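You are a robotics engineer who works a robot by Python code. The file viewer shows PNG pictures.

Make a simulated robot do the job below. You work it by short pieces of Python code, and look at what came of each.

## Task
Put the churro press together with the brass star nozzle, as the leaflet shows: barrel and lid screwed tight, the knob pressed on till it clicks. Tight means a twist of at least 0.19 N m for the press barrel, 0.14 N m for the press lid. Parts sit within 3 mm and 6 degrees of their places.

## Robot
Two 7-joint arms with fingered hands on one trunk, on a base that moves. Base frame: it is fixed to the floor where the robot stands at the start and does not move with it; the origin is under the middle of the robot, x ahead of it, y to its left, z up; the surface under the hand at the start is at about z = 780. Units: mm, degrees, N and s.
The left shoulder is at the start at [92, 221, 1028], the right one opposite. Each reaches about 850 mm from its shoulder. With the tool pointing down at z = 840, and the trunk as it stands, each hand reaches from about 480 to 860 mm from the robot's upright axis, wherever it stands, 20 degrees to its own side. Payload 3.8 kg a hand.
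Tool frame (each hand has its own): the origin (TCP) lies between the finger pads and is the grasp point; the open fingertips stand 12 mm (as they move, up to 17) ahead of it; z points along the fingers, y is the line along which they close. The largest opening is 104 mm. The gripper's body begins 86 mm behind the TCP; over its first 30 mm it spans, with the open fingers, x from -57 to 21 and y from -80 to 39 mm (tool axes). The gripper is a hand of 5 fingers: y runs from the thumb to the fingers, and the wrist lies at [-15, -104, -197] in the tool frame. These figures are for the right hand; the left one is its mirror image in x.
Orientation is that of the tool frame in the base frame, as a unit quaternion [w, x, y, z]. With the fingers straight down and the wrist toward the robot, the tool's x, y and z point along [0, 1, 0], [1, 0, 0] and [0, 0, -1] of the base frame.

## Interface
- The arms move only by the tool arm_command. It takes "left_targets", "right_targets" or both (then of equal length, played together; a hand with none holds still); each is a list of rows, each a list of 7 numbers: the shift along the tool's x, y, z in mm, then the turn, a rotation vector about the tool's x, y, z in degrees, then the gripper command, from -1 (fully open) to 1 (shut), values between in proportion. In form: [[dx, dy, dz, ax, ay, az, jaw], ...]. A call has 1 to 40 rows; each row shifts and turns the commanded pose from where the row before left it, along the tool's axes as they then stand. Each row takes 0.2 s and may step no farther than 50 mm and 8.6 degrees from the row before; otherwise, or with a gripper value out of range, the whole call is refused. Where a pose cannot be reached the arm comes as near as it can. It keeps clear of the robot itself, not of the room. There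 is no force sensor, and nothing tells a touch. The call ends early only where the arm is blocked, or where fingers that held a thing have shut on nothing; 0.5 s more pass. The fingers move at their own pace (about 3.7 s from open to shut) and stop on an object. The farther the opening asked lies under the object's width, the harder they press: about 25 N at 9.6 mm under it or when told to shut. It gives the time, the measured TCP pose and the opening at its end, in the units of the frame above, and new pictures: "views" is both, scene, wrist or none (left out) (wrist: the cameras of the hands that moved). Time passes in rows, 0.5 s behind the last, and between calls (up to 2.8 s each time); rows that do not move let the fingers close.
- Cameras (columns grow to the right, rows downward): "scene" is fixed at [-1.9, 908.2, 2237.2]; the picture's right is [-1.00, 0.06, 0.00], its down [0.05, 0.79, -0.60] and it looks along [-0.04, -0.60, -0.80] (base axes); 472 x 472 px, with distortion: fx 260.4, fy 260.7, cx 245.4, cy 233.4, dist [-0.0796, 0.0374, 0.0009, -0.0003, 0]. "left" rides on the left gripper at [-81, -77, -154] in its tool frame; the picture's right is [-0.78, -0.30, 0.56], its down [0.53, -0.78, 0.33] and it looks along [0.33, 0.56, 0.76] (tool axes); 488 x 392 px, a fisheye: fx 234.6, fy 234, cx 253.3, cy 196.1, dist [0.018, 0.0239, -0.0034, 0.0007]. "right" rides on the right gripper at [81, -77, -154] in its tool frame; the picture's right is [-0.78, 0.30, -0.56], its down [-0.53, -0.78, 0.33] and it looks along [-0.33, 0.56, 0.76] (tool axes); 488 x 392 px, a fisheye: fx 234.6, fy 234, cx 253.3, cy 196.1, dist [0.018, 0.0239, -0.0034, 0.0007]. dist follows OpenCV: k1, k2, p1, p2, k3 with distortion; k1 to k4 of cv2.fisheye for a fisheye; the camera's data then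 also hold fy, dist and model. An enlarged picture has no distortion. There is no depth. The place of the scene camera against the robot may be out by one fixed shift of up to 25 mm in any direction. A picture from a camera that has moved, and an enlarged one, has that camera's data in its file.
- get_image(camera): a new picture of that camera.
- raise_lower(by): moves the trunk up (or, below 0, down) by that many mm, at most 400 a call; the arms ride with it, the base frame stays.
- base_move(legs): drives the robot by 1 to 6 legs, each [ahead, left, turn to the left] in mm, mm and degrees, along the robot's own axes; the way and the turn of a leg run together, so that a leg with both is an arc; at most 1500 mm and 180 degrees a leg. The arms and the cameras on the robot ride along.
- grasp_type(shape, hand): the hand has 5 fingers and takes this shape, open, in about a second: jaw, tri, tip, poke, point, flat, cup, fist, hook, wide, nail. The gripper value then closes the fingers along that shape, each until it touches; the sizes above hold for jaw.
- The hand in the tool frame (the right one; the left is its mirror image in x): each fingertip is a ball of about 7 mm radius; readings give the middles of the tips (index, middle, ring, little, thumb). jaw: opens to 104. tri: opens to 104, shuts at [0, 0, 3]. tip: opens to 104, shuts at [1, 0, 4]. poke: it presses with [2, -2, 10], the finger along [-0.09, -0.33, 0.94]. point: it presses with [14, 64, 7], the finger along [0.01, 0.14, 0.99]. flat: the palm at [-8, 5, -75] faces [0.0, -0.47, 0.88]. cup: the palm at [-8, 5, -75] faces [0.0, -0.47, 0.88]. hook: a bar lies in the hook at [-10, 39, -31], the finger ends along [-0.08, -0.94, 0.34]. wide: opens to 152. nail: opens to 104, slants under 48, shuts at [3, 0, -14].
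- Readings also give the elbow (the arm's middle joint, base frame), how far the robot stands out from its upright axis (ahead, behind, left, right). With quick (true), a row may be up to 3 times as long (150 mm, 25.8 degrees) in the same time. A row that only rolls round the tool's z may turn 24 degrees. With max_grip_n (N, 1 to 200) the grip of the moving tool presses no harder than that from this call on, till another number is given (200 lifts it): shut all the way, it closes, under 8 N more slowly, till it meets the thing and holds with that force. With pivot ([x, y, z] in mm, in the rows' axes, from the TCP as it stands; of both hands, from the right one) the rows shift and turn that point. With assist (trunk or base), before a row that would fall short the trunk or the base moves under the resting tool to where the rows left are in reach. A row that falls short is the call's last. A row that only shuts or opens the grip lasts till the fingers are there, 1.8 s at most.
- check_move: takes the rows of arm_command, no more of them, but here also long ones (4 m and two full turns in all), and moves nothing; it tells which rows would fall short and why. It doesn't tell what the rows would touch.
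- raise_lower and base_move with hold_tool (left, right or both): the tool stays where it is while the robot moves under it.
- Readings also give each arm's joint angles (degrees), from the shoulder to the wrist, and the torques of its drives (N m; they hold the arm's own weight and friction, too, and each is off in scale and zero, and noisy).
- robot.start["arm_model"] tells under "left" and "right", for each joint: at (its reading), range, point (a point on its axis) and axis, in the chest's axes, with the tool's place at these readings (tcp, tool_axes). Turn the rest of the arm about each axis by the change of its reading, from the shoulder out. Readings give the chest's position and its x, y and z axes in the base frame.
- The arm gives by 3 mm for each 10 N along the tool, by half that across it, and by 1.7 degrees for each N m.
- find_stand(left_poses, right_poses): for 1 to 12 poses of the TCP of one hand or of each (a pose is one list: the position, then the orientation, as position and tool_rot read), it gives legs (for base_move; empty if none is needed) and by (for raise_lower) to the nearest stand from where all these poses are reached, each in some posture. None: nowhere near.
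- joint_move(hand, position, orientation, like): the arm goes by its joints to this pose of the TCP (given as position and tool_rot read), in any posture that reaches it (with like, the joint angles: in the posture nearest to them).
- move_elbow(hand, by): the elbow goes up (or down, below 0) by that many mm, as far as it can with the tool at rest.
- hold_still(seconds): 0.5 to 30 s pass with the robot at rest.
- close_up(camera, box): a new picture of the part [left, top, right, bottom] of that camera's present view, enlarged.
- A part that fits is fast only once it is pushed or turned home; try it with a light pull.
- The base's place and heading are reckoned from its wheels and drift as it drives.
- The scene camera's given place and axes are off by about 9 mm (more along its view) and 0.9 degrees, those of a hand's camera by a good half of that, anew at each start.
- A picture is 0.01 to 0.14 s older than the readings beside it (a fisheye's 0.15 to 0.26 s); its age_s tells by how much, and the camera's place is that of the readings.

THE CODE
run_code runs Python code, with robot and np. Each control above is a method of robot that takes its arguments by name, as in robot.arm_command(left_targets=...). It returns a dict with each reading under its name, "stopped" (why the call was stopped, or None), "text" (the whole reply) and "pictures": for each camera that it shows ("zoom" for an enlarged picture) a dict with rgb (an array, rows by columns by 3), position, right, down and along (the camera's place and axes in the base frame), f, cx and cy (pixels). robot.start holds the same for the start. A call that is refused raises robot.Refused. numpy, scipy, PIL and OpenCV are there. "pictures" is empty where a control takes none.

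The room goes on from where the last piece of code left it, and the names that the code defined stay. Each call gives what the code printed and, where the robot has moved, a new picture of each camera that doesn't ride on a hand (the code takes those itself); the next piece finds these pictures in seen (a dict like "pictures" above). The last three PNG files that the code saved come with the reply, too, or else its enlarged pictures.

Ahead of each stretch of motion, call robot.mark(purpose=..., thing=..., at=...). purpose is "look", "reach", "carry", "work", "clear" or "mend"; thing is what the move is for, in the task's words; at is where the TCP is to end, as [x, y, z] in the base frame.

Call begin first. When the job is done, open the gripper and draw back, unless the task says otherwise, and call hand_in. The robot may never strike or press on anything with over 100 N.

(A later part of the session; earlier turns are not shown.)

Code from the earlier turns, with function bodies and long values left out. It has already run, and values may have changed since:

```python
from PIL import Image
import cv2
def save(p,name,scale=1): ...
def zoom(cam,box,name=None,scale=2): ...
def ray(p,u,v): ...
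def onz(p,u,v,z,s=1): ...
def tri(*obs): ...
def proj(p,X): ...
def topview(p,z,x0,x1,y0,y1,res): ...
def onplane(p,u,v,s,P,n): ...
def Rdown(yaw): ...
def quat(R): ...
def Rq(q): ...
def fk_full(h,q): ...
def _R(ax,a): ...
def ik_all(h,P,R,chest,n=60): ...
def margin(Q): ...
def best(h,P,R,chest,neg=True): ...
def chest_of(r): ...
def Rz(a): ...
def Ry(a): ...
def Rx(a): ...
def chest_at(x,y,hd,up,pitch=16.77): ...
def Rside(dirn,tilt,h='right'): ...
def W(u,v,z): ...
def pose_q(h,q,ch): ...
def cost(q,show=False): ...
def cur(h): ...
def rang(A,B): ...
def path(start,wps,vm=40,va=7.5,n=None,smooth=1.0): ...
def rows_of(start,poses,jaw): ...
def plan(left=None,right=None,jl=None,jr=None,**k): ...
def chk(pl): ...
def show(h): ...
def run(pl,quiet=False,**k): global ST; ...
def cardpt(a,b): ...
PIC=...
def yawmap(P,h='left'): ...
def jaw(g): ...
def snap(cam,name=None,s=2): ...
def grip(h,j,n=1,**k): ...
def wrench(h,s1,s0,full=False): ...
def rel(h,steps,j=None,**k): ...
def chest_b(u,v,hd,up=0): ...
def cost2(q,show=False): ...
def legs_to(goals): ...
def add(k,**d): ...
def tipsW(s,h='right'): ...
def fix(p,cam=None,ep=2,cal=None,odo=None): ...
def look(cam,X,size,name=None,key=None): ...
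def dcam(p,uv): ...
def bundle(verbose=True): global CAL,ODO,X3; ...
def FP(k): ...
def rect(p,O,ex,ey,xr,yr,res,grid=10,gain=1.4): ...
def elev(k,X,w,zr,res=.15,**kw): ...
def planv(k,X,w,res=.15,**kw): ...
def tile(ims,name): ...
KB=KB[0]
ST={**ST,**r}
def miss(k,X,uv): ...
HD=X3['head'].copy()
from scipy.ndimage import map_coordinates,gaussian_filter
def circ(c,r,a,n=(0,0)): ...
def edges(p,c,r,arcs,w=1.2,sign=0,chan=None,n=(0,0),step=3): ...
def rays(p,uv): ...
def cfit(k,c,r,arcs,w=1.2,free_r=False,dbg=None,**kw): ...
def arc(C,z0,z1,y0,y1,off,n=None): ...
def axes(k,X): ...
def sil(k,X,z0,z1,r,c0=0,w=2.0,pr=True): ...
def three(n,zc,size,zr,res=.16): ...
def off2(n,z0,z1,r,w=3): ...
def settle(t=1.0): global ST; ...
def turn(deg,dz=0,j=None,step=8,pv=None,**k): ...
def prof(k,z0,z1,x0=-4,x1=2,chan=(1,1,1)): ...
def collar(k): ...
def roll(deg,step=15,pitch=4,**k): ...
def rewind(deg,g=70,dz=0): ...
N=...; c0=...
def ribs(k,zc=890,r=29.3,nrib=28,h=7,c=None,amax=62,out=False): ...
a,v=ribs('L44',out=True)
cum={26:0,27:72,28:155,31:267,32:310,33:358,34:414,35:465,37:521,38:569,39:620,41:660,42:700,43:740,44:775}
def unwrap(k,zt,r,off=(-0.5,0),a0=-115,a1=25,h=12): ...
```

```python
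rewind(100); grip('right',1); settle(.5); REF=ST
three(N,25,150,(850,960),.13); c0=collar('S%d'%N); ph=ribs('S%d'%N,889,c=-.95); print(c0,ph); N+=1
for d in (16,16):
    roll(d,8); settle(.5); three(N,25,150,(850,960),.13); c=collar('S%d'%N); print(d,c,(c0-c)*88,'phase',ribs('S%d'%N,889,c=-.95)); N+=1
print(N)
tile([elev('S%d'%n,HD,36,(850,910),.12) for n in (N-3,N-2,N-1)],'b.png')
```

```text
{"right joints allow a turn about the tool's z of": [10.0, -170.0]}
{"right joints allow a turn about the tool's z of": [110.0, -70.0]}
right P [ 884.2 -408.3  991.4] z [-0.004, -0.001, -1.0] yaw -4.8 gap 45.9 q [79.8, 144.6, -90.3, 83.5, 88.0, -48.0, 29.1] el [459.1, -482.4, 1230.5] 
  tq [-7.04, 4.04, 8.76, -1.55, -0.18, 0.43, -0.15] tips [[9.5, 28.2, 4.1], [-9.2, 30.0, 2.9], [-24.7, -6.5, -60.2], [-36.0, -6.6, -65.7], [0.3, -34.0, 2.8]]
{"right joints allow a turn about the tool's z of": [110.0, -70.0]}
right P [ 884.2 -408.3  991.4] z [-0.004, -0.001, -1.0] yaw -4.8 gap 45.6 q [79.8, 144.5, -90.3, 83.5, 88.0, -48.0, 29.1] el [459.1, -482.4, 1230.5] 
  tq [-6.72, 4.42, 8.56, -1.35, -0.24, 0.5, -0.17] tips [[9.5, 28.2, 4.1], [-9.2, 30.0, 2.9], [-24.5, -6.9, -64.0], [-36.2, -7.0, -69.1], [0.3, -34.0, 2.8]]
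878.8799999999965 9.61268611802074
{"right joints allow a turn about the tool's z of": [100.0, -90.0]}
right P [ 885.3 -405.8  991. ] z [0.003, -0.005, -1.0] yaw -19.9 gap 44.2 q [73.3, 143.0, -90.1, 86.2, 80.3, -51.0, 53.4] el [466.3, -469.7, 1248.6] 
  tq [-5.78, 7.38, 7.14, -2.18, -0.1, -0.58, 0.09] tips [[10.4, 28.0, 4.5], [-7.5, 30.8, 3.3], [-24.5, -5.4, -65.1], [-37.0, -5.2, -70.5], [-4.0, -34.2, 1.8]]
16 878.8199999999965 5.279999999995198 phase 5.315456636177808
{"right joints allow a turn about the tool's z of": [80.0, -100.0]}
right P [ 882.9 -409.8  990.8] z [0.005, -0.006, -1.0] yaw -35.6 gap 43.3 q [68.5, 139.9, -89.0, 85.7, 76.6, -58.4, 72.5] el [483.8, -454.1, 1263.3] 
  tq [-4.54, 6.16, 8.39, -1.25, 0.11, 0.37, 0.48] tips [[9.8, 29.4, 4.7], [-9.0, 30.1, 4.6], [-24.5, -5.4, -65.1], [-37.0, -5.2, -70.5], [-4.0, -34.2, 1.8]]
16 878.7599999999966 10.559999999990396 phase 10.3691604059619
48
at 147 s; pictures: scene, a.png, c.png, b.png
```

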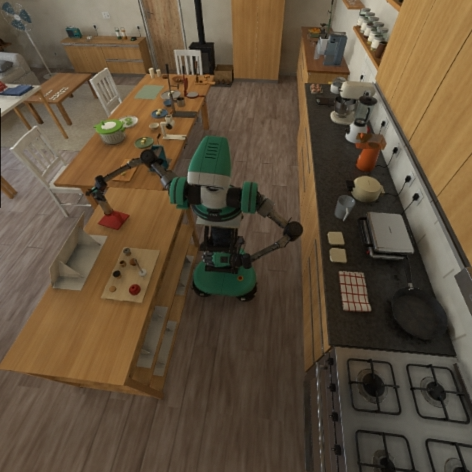

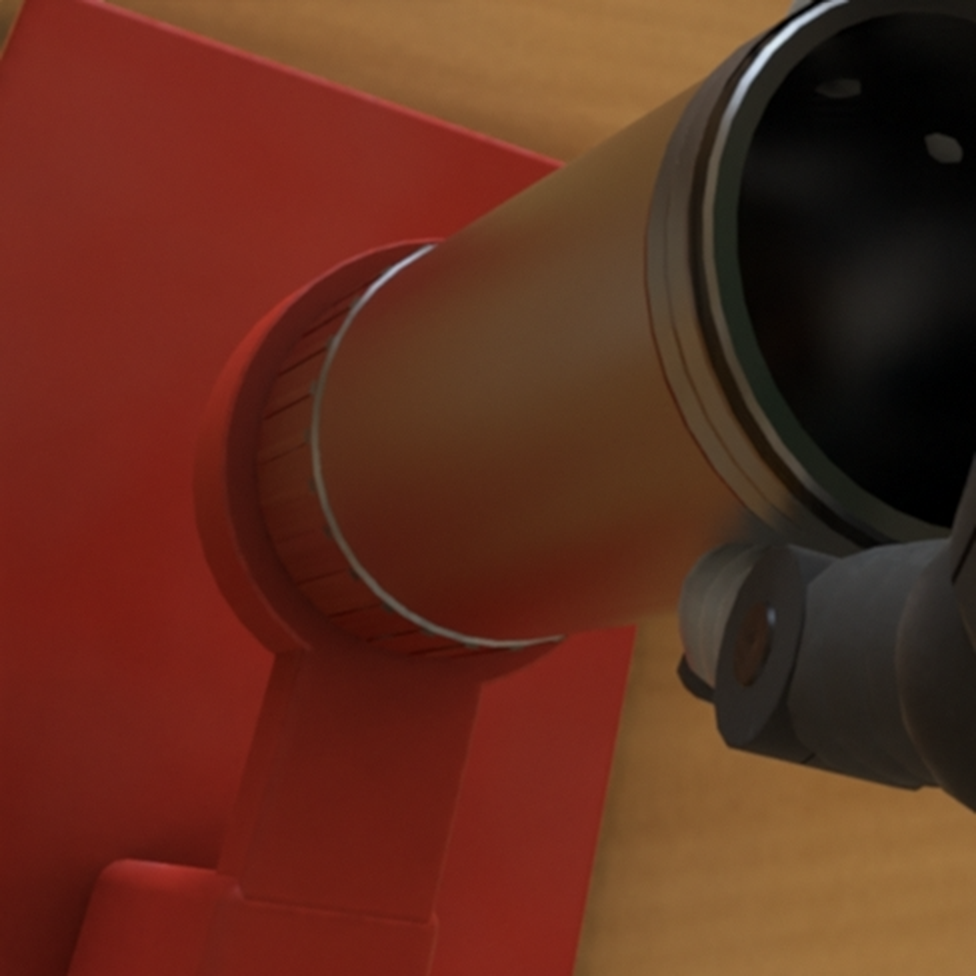

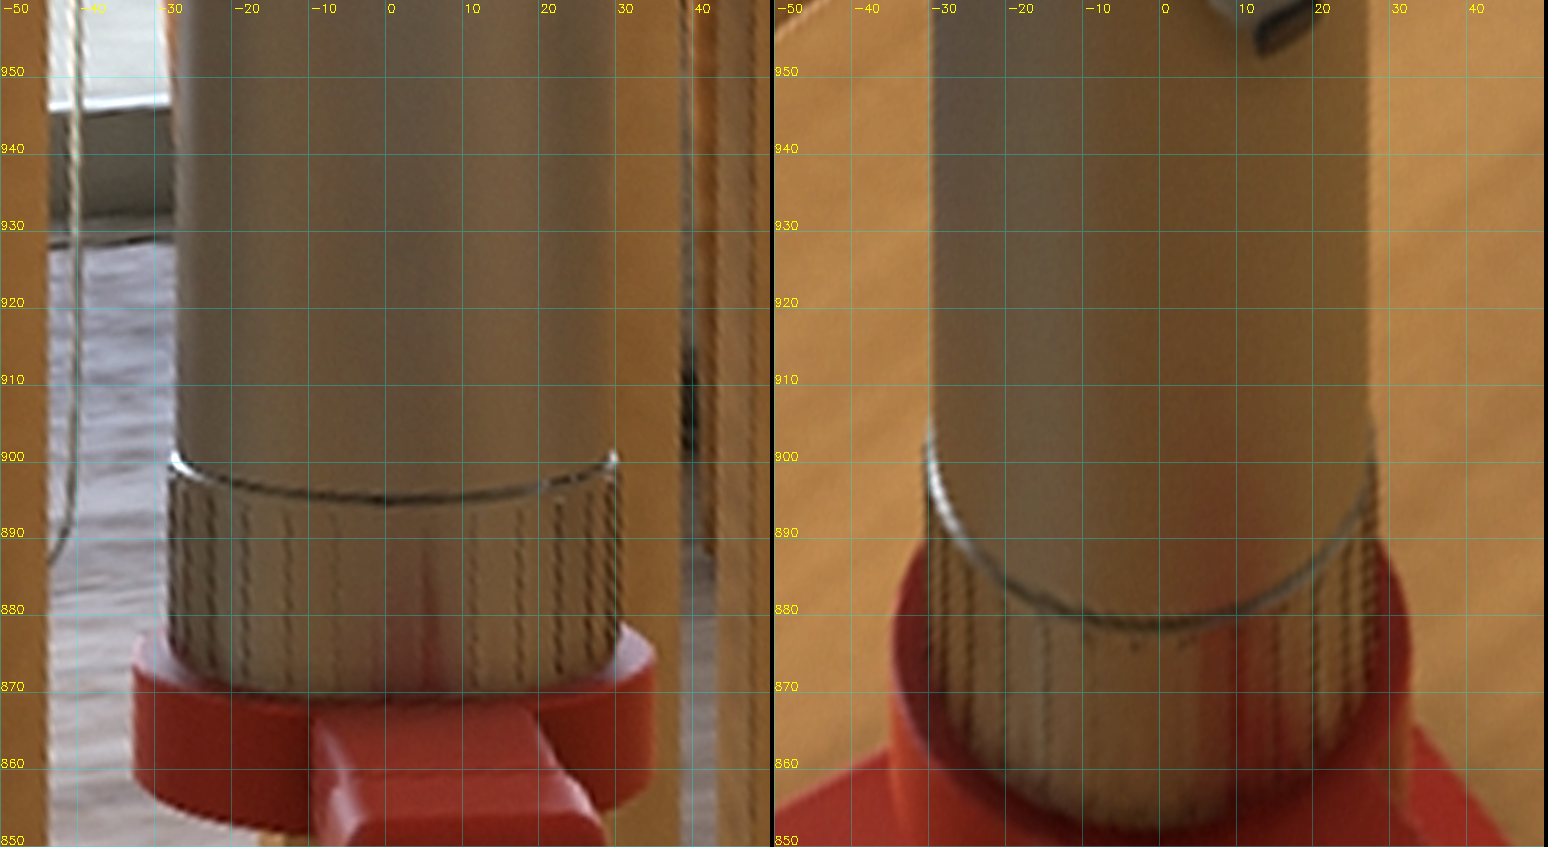

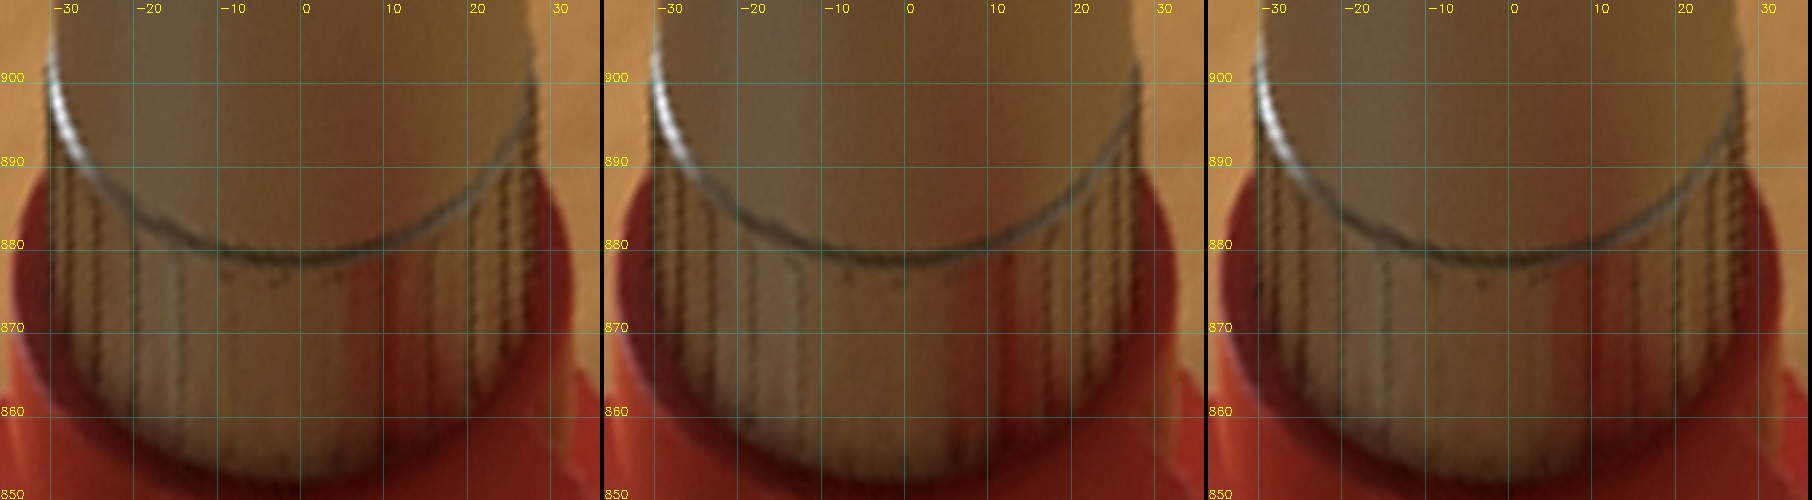

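```python
robot.mark(purpose='clear',thing='press barrel',at=(cur('right')[0]+[0,0,50]).round().tolist())
run({'right_targets':[[0,0,0,0,0,0,jaw(70)]]})
look('scene',HD+[0,0,25],165,None,'S48'); print(collar('S48'),ribs('S48',889,c=-.95))
look('left',[600,60,875],260,'a.png','L48'); look('scene',[640,80,850],360,'b.png','S48b')
for k in ('L48','S48b'): print(k,{n:(proj(FP(k),X)[0]*2+.5).round().tolist() for n,X in (('rod',X3['rod']),('lid',X3['lid']),('knob',KB))})
P0,R0_=cur('right'); RC=np.array([*X3['rod'][:2],942]); OR=np.array([0,0,3.5])
for yb in (30,45,60,75):
    Rn=Rdown(yb); Pn=RC-Rn@OR
    wp=[(P0+[0,0,50],R0_,22),([780,-230,1040],Rdown(10)),(Pn+[25,-30,65],Rn),(Pn+[0,0,36],Rn,22),(Pn,Rn,22)]
    pl=plan(right=wp); r=robot.check_move(**pl); m=best('right',Pn,Rn,chest_of(ST)); print(yb,len(pl['right_targets']),round(m[0]),m[1],r['text'].split('\n')[0][:140])
```

```text
right P [ 884.3 -407.6  988.9] z [0.003, -0.001, -1.0] yaw -36.8 gap 69.6 q [68.3, 139.5, -88.8, 85.6, 76.5, -59.1, 73.8] el [483.4, -449.5, 1262.2] 
  tq [-4.85, 7.13, 7.67, -2.18, -0.56, 0.17, -0.13] tips [[9.1, 42.0, 4.4], [-8.9, 42.2, 2.8], [-25.9, -7.8, -55.4], [-36.9, -6.5, -63.7], [-0.5, -42.8, 3.0]]
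{"right joints allow a turn about the tool's z of": [80.0, -100.0]}
878.9799999999964 9.658666270521469
L48 {'rod': [474.0, 214.0], 'lid': [42.0, 622.0], 'knob': [674.0, 600.0]}
S48b {'rod': [554.0, 287.0], 'lid': [531.0, 769.0], 'knob': [534.0, 326.0]}
30 23 12 [  -6.79   57.62   22.42  132.08   32.52 -101.61   64.21] every row is in reach
45 23 12 [  -0.94   39.49   27.41  132.45   27.7  -101.07   34.61] every row is in reach
60 23 13 [-17.54  53.    37.37 130.8   47.43 -84.79  30.92] every row is in reach
75 23 17 [ -8.36  43.62  37.37 127.32  52.33 -88.57   7.13] every row is in reach
at 149 s; pictures: scene, a.png, b.png
```

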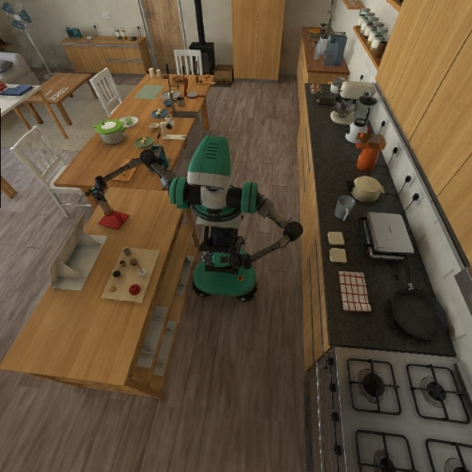

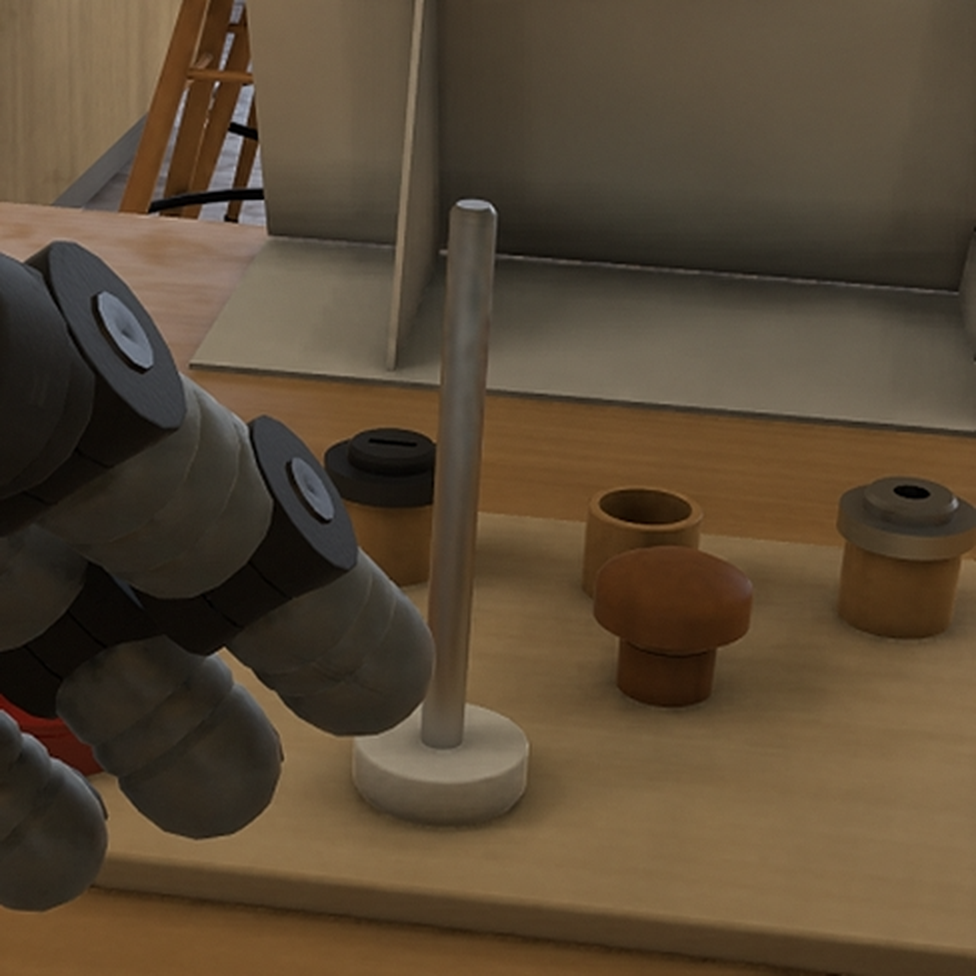

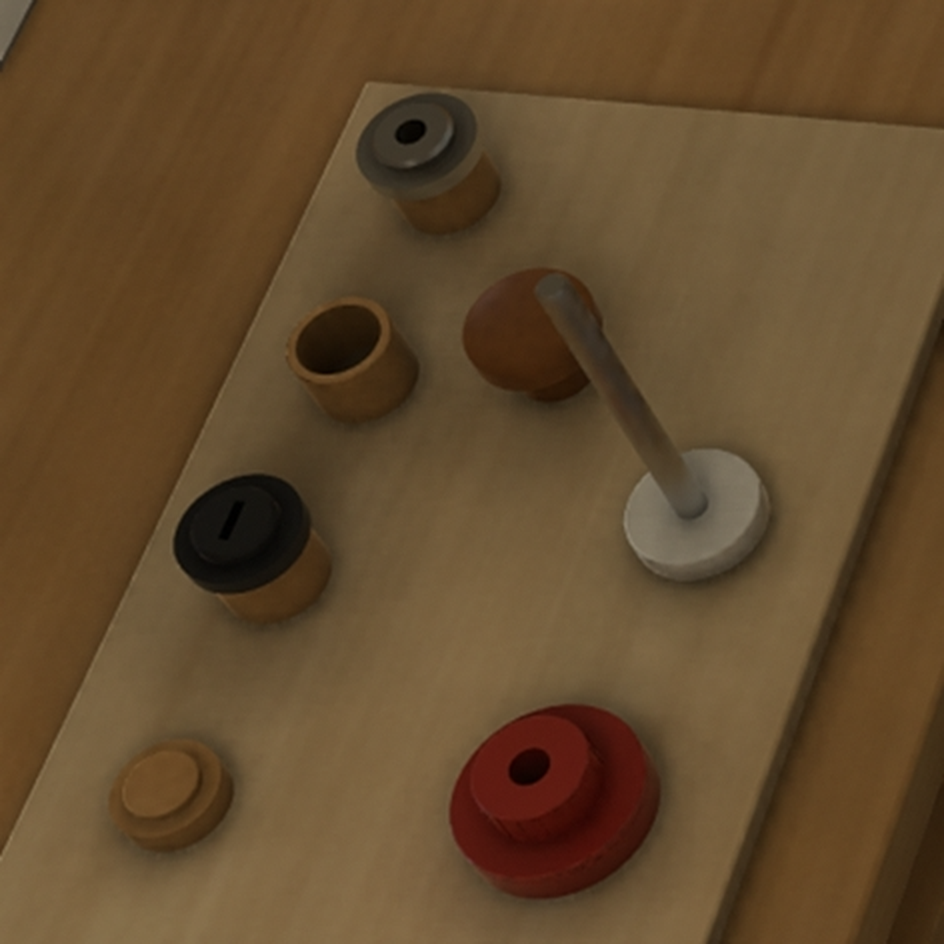

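```python
def collar2(k):
    p=FP(k); ex,d=axes(k,HD); a=np.radians(np.concatenate([np.arange(-22,40,.5)])); zs=np.arange(897,915,.02)
    P=np.array([*HD[:2],0.])-.95*ex+(np.sin(a)[:,None]*ex-np.cos(a)[:,None]*d)[None]*29+zs[:,None,None]*np.array([0,0,1.]); uv=proj(p,P.reshape(-1,3))
    v=map_coordinates(p['rgb'].astype(float)[...,0],[uv[:,1],uv[:,0]],order=3).reshape(len(zs),-1).mean(1); return zs[gaussian_filter(v,20).argmin()]
for k in ('S41','S42','S43','S44','S45','S46','S47','S48'): print(k,round(collar2(k),2))
settle(.5); three(49,25,150,(850,960),.13); print(collar2('S49'))
def unw(k,c,r=29.3,a0=20,a1=175,z0=876,z1=906):
    p=FP(k); a=np.radians(np.arange(a0,a1,.1)); zs=np.arange(z1,z0,-.2)
    X=np.stack([c[0]+r*np.cos(a)[None]+0*zs[:,None],c[1]+r*np.sin(a)[None]+0*zs[:,None],zs[:,None]+0*a],-1).reshape(-1,3)
    m=proj(p,X).astype(np.float32); im=cv2.remap(p['rgb'],m[:,0].reshape(len(zs),-1),m[:,1].reshape(len(zs),-1),cv2.INTER_CUBIC)
    im=np.clip(im*2.0,0,255).astype(np.uint8); cv2.putText(im,k,(2,14),0,.5,(255,255,0)); im[:6,::100]=255; return im
ims=[]
for k in ('R45','R46','R47','R49'):
    b_=np.degrees(np.arctan2(*(FP(k)['position']-HD)[[1,0]])); c,_=cfit(k,[882.5,-409,901.5],29.5,[(b_-60,b_+60)],w=4,chan=(0,0,1),sign=-1); ims.append(unw(k,c,a0=35,a1=175))
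Image.fromarray(np.vstack(ims)).save('b.png')
```

```text
S41 904.94
S42 904.48
S43 904.04
S44 903.7
S45 903.66
S46 903.56
S47 903.54
S48 903.7
right P [ 884.3 -407.7  988.9] z [0.003, -0.001, -1.0] yaw -36.8 gap 69.3 q [68.3, 139.5, -88.8, 85.6, 76.5, -59.0, 73.8] el [483.4, -449.5, 1262.2] 
  tq [-5.1, 7.56, 7.8, -2.06, -0.55, 0.18, -0.11] tips [[9.1, 42.0, 4.4], [-8.8, 41.4, 3.4], [-25.9, -7.8, -55.4], [-36.5, -8.2, -62.1], [-0.5, -42.8, 3.0]]
903.6999999999939
  fit [ 883.43 -410.73  901.5 ] r 29.50 med 0.04 n 39 38
  fit [ 883.55 -410.01  901.5 ] r 29.50 med 0.04 n 39 38
  fit [ 883.88 -410.67  901.5 ] r 29.50 med 0.04 n 40 40
  fit [ 882.45 -410.86  901.5 ] r 29.50 med 0.04 n 40 40
at 149 s; pictures: scene, a.png, c.png, b.png
```

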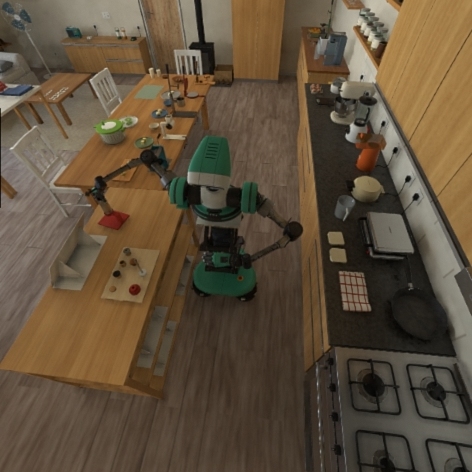

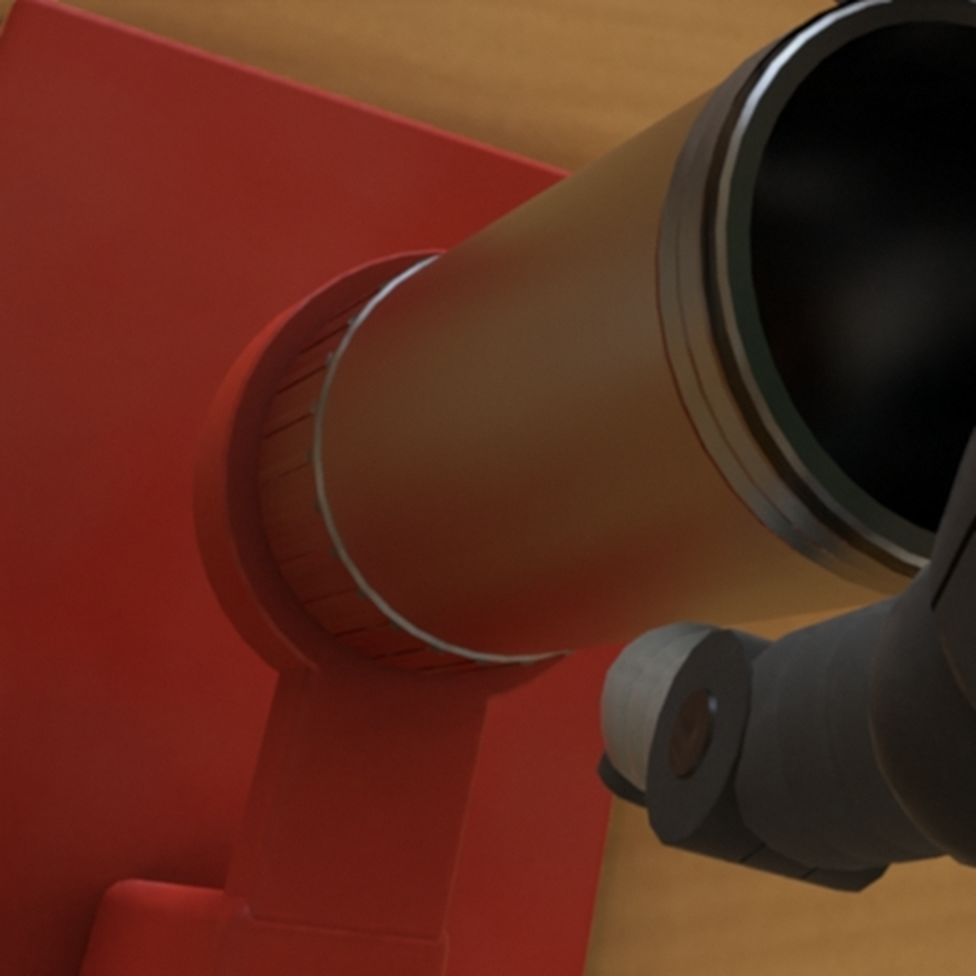

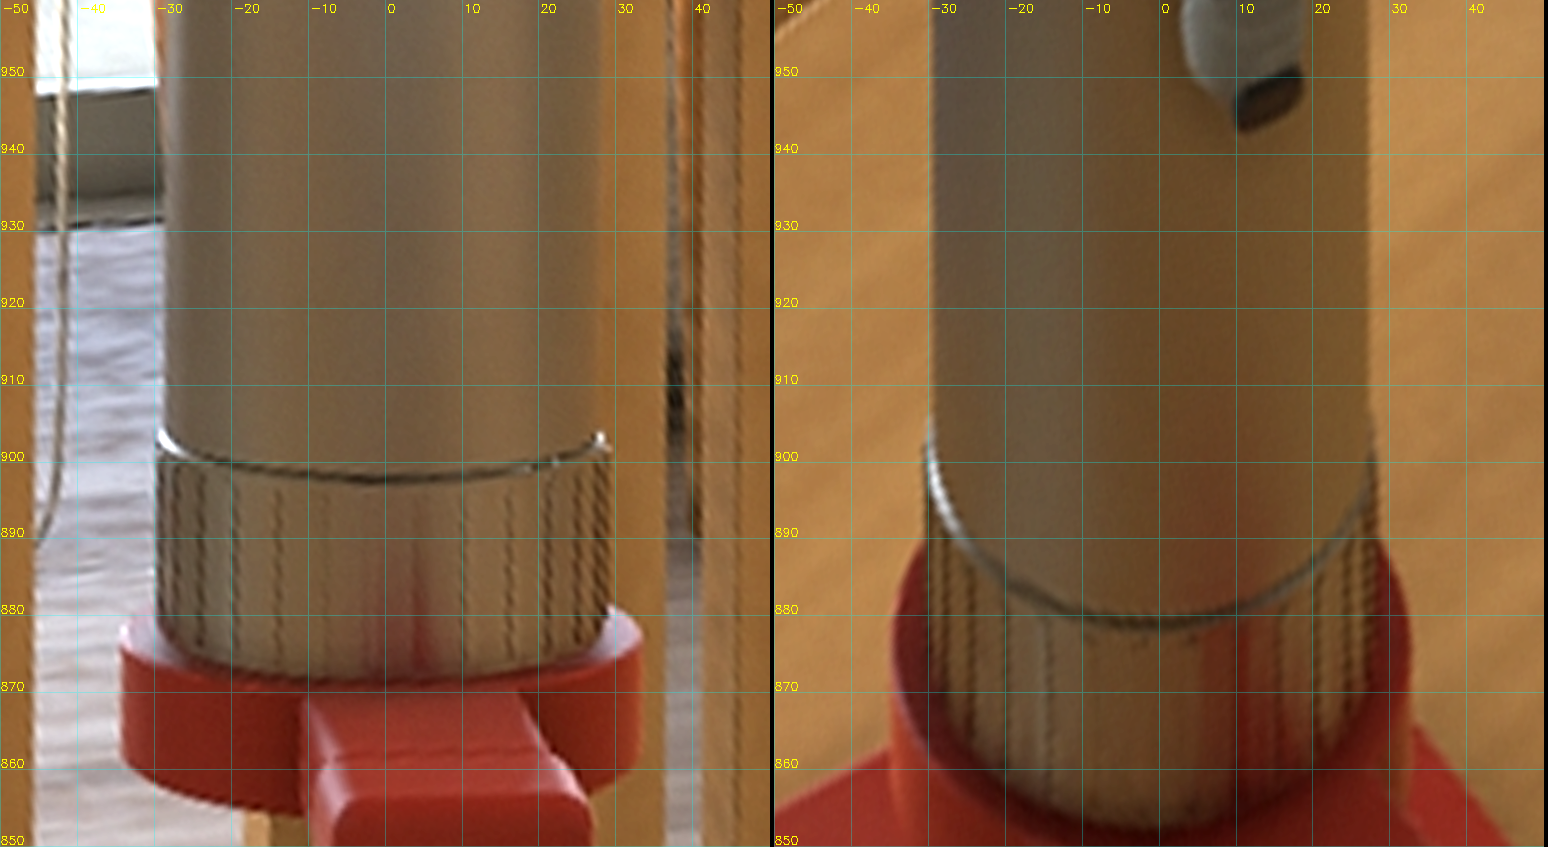

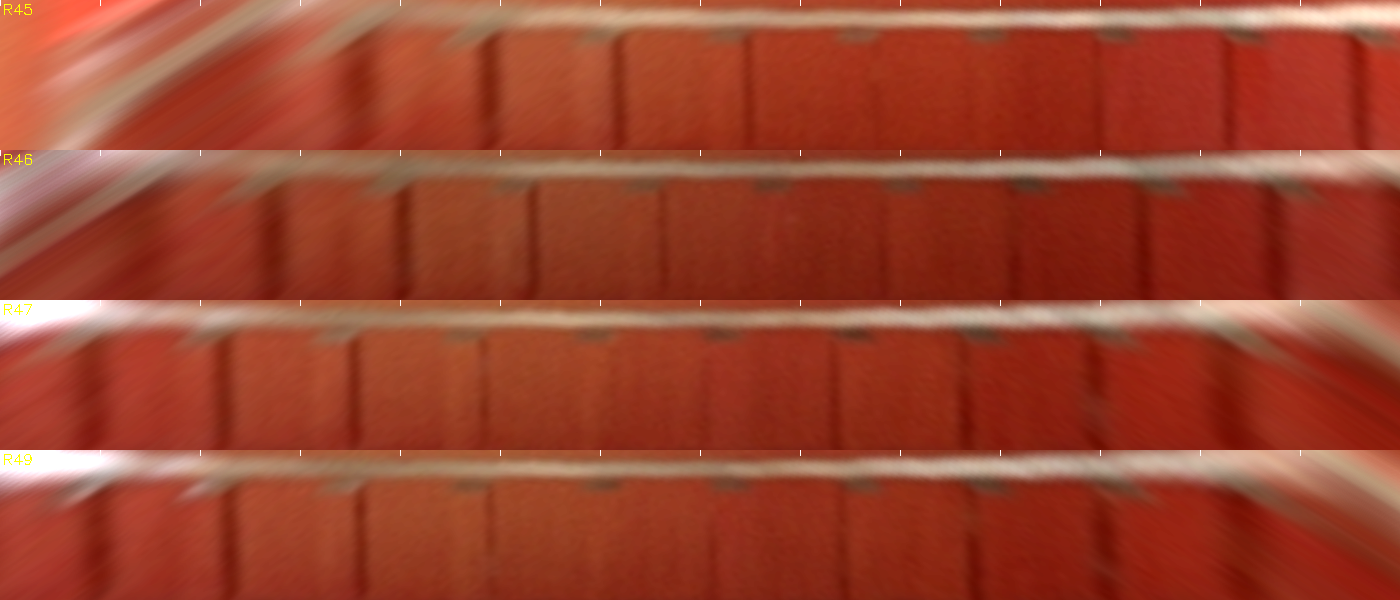

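```python
print('wrench at last twist',wrench('right',PIC['R47'][0]['st'],ST,True))
P0,R0_=cur('right'); Rn=Rdown(60); Pn=RC-Rn@OR
wp=[(P0+[0,0,52],R0_,22),([780,-230,1045],Rdown(10)),(Pn+[25,-30,65],Rn),(Pn+[0,0,34],Rn,22)]
n=len(path(cur('right'),wp)); J=np.interp(np.arange(n),[0,6,14,n],[jaw(70),jaw(70),jaw(36),jaw(36)])
pl=plan(right=wp,jr=J); r=chk(pl)
robot.mark(purpose='reach',thing='plunger',at=Pn.round().tolist())
if 'every row' in r['text']:
    run(pl,quiet=True); settle(.5); print(Pn+[0,0,34])
    look('right',RC+[0,0,-20],190,'a.png','R50'); look('left',RC+[0,0,20],150,None,'L50'); look('scene',RC+[0,0,20],190,None,'S50')
    tile([elev('L50',RC,45,(920,1020),.15),elev('S50',RC,45,(920,1020),.15),planv('R50',X3['rod'],25,.1)],'c.png')
```

```text
wrench at last twist [ 0.06  3.39 -0.83 -0.03 -0.14 -0.61]
{'right_targets': 21} every row is in reach
{"right joints allow a turn about the tool's z of": [70.0, -210.0]}
right P [578.7  67.1 981. ] z [-0.006, 0.002, -1.0] yaw 60.1 gap 35.5 q [87.1, 109.7, -78.9, 131.6, 67.5, -62.0, 47.9] el [577.0, -357.5, 1183.3] 
  tq [4.17, 2.14, 8.15, 0.43, -0.39, 0.49, -0.14] tips [[8.2, 24.6, 4.0], [-9.0, 24.8, 4.7], [-25.8, -6.8, -55.0], [-36.5, -8.2, -62.1], [-0.2, -25.9, 3.4]]
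[581.89  70.02 979.5 ]
at 154 s; pictures: scene, a.png, c.png
```

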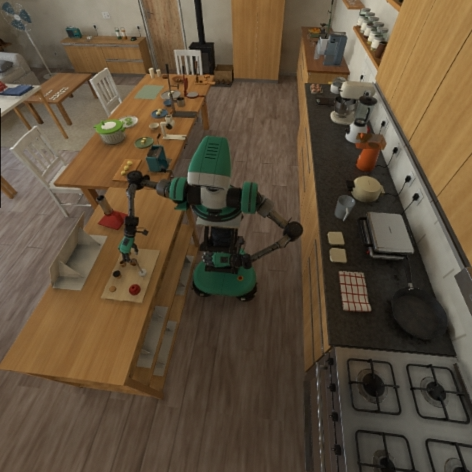

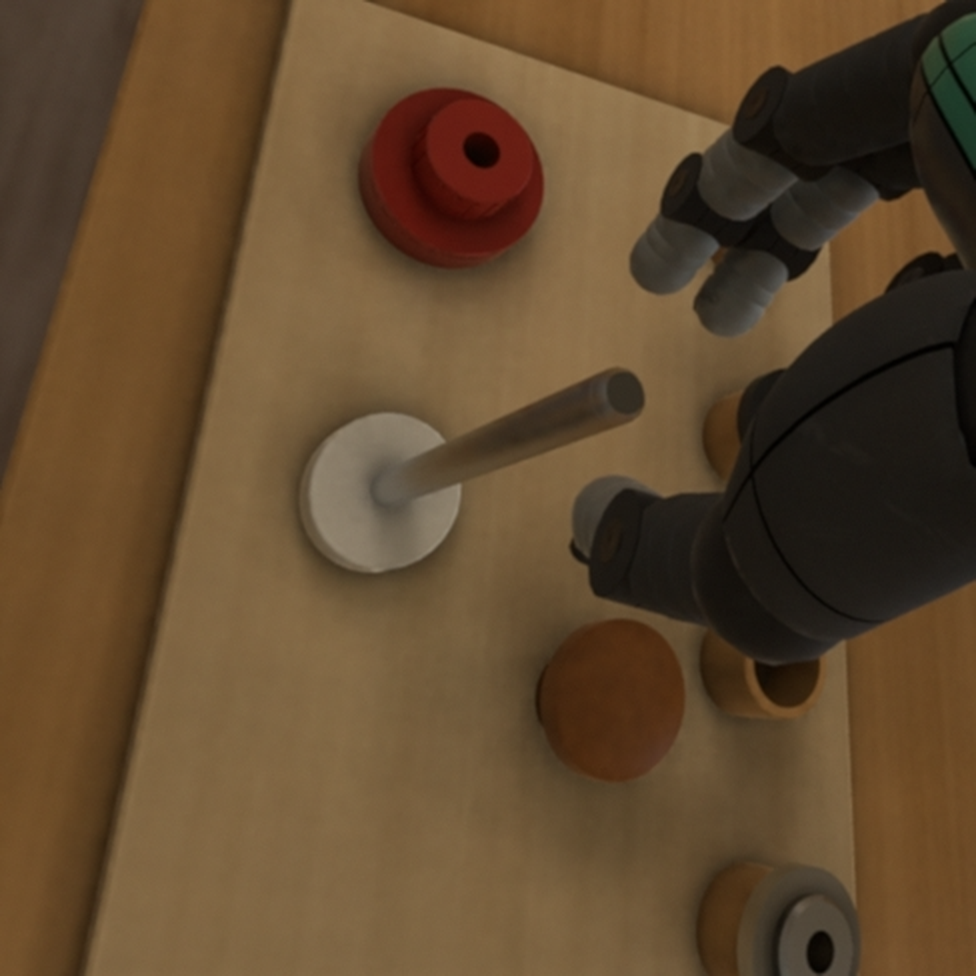

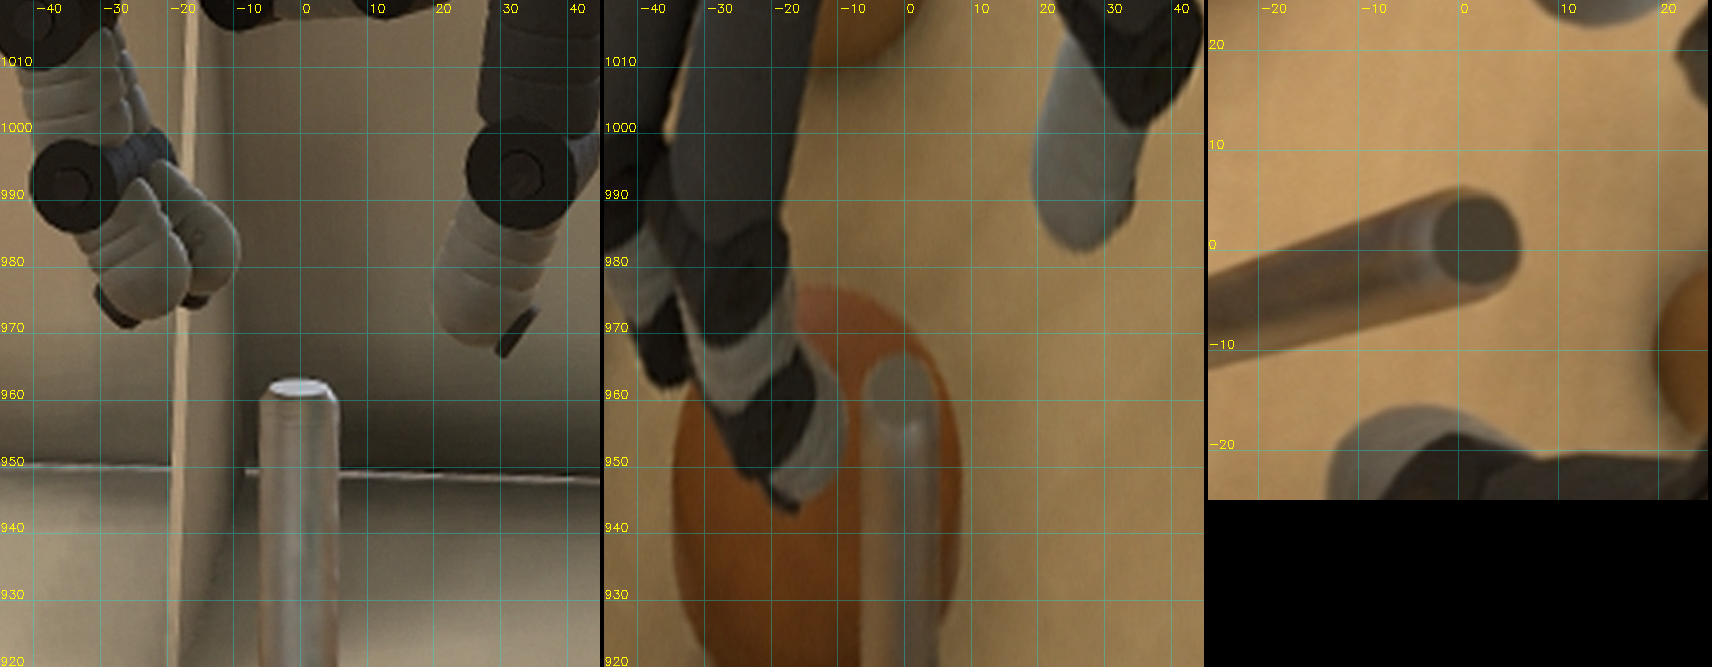

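```python
rel('right',[[1.6,1.4,-4],[1.6,1.3,-10],[0,0,-12],[0,0,-7]],j=jaw(24),quiet=True); settle(.5)
look('right',RC+[0,0,-20],190,'a.png','R51'); look('left',RC+[0,0,0],150,None,'L51'); P,R=cur('right')
tile([elev('L51',RC,45,(900,1000),.15),planv('R51',[*P[:2],960],25,.1),planv('R51',[*P[:2],806],35,.1)],'c.png')
```

```text
{"right joints allow a turn about the tool's z of": [80.0, -210.0]}
right P [584.2  71.2 947.6] z [-0.006, 0.002, -1.0] yaw 60.1 gap 22.9 q [84.1, 108.7, -82.6, 130.4, 62.4, -57.1, 50.7] el [576.7, -353.9, 1180.4] 
  tq [4.34, 2.02, 8.33, 0.89, -0.39, 0.45, -0.13] tips [[8.0, 19.8, 4.4], [-8.8, 18.6, 5.0], [-25.4, -7.1, -55.3], [-36.5, -8.2, -62.1], [0.5, -19.6, 3.0]]
at 156 s; pictures: scene, a.png, c.png
```

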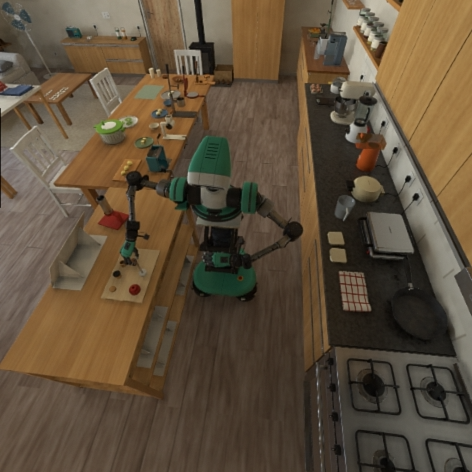

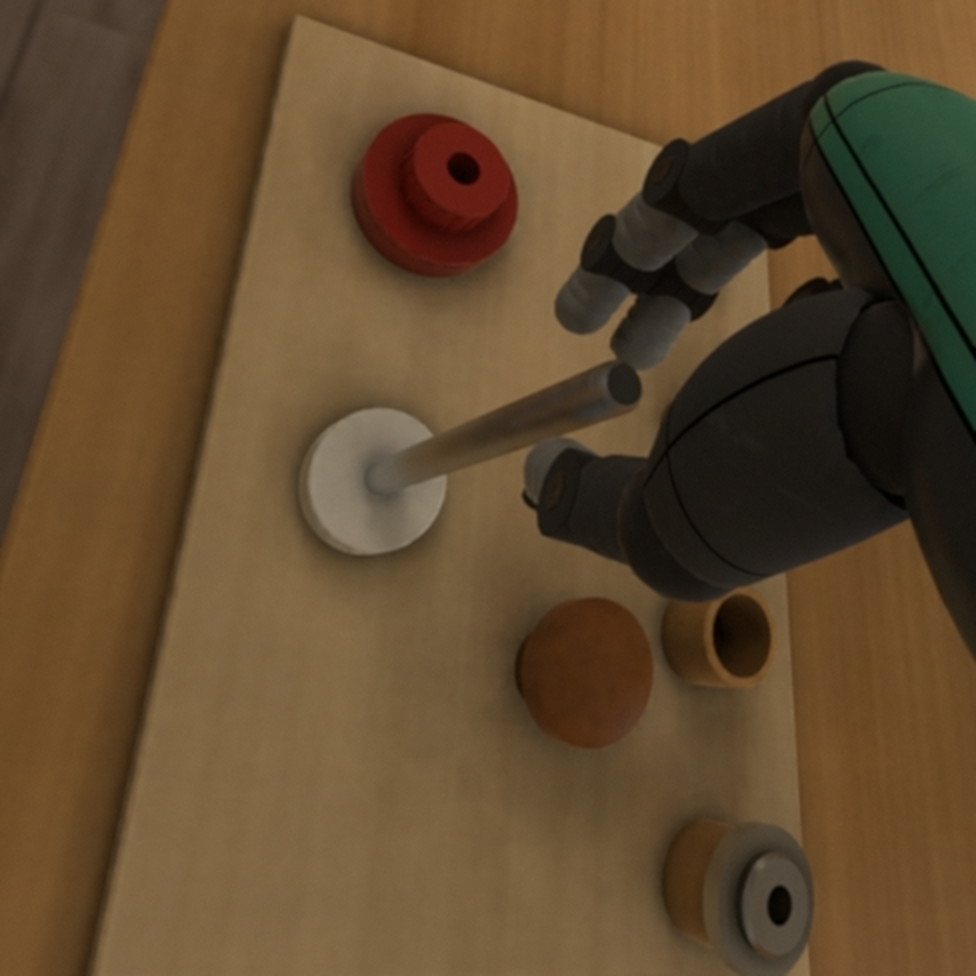

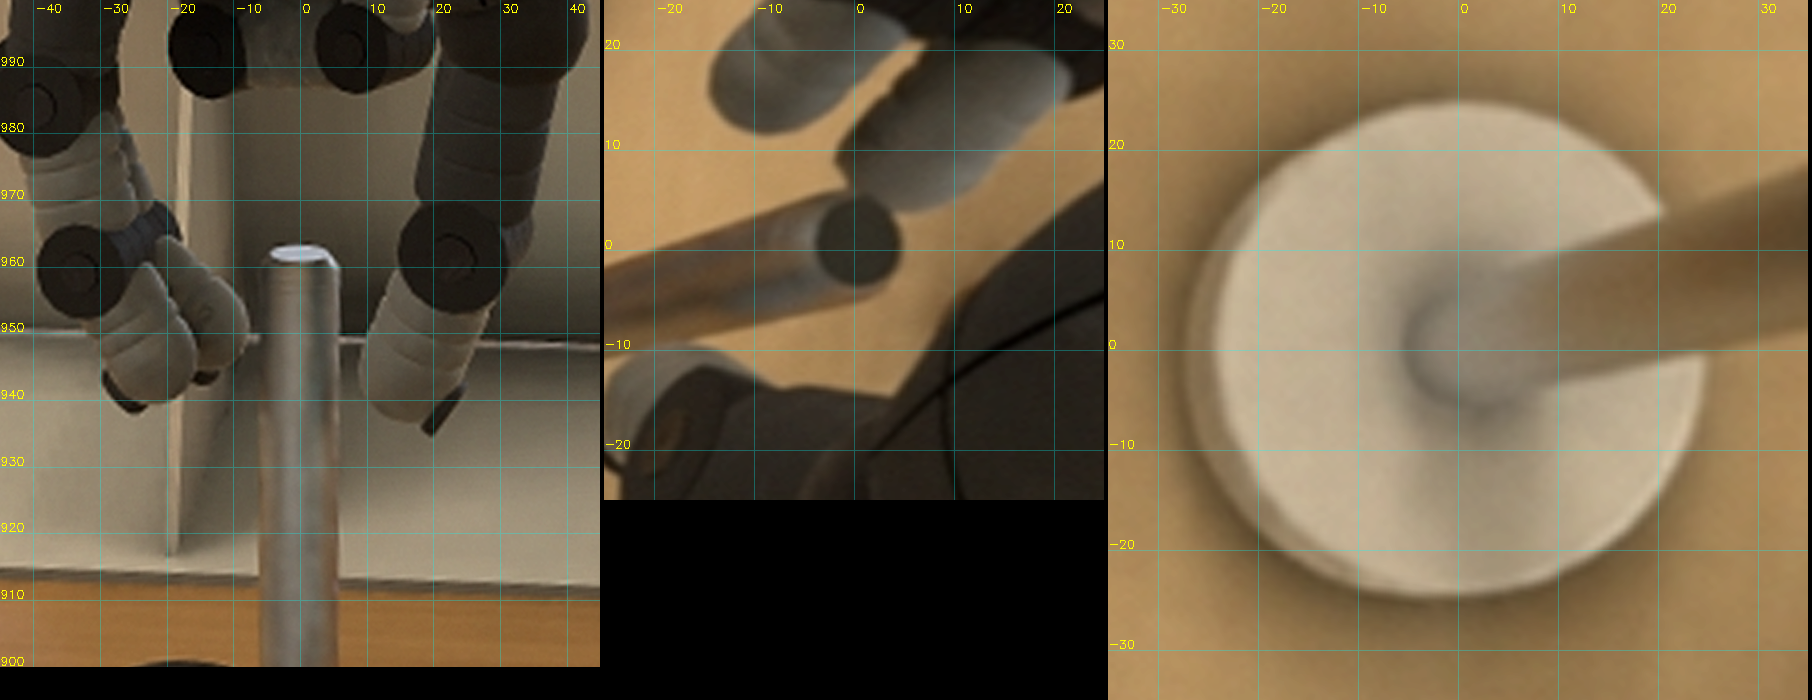

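```python
grip('right',1,max_grip_n=7)
look('left',RC+[0,0,-60],240,None,'L52')
if ST['right_finger_gap']<14:
    robot.mark(purpose='carry',thing='plunger',at=[883,-410,1059])
    rel('right',[[0,0,4],[0,0,8],[0,0,10]],quiet=True); settle(.5)
look('right',RC+[0,0,-20],190,'a.png','R53'); look('left',RC+[0,0,-50],240,None,'L53'); look('scene',RC+[0,0,-50],260,None,'S53'); P,R=cur('right')
tile([elev('L52',RC,45,(780,1000),.25),elev('L53',RC,45,(780,1000),.25),elev('S53',RC,45,(780,1000),.25)],'c.png')
```

```text
right P [584.2  71.1 947.6] z [-0.006, 0.002, -1.0] yaw 60.1 gap 1.9 q [84.1, 108.7, -82.6, 130.5, 62.4, -57.1, 50.7] el [576.7, -353.9, 1180.4] 
  tq [4.15, 2.56, 8.25, 0.86, -0.42, 0.49, -0.11] tips [[8.5, 7.2, 5.1], [-8.5, 9.7, 3.9], [-25.4, -6.7, -58.9], [-36.0, -7.5, -65.1], [0.1, -10.0, 2.9]]
{"right joints allow a turn about the tool's z of": [80.0, -210.0]}
{"right joints allow a turn about the tool's z of": [70.0, -210.0]}
right P [581.1  73.2 969.8] z [-0.006, 0.002, -1.0] yaw 60.1 gap 2.2 q [85.2, 108.8, -79.4, 130.7, 65.8, -60.2, 49.0] el [580.0, -353.7, 1182.4] 
  tq [4.29, 1.82, 8.45, 0.46, -0.47, 0.56, -0.1] tips [[8.5, 7.2, 5.1], [-11.2, 8.2, 3.8], [-24.8, -5.1, -64.0], [-37.1, -4.8, -70.2], [0.1, -10.0, 2.9]]
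at 159 s; pictures: scene, a.png, c.png
```

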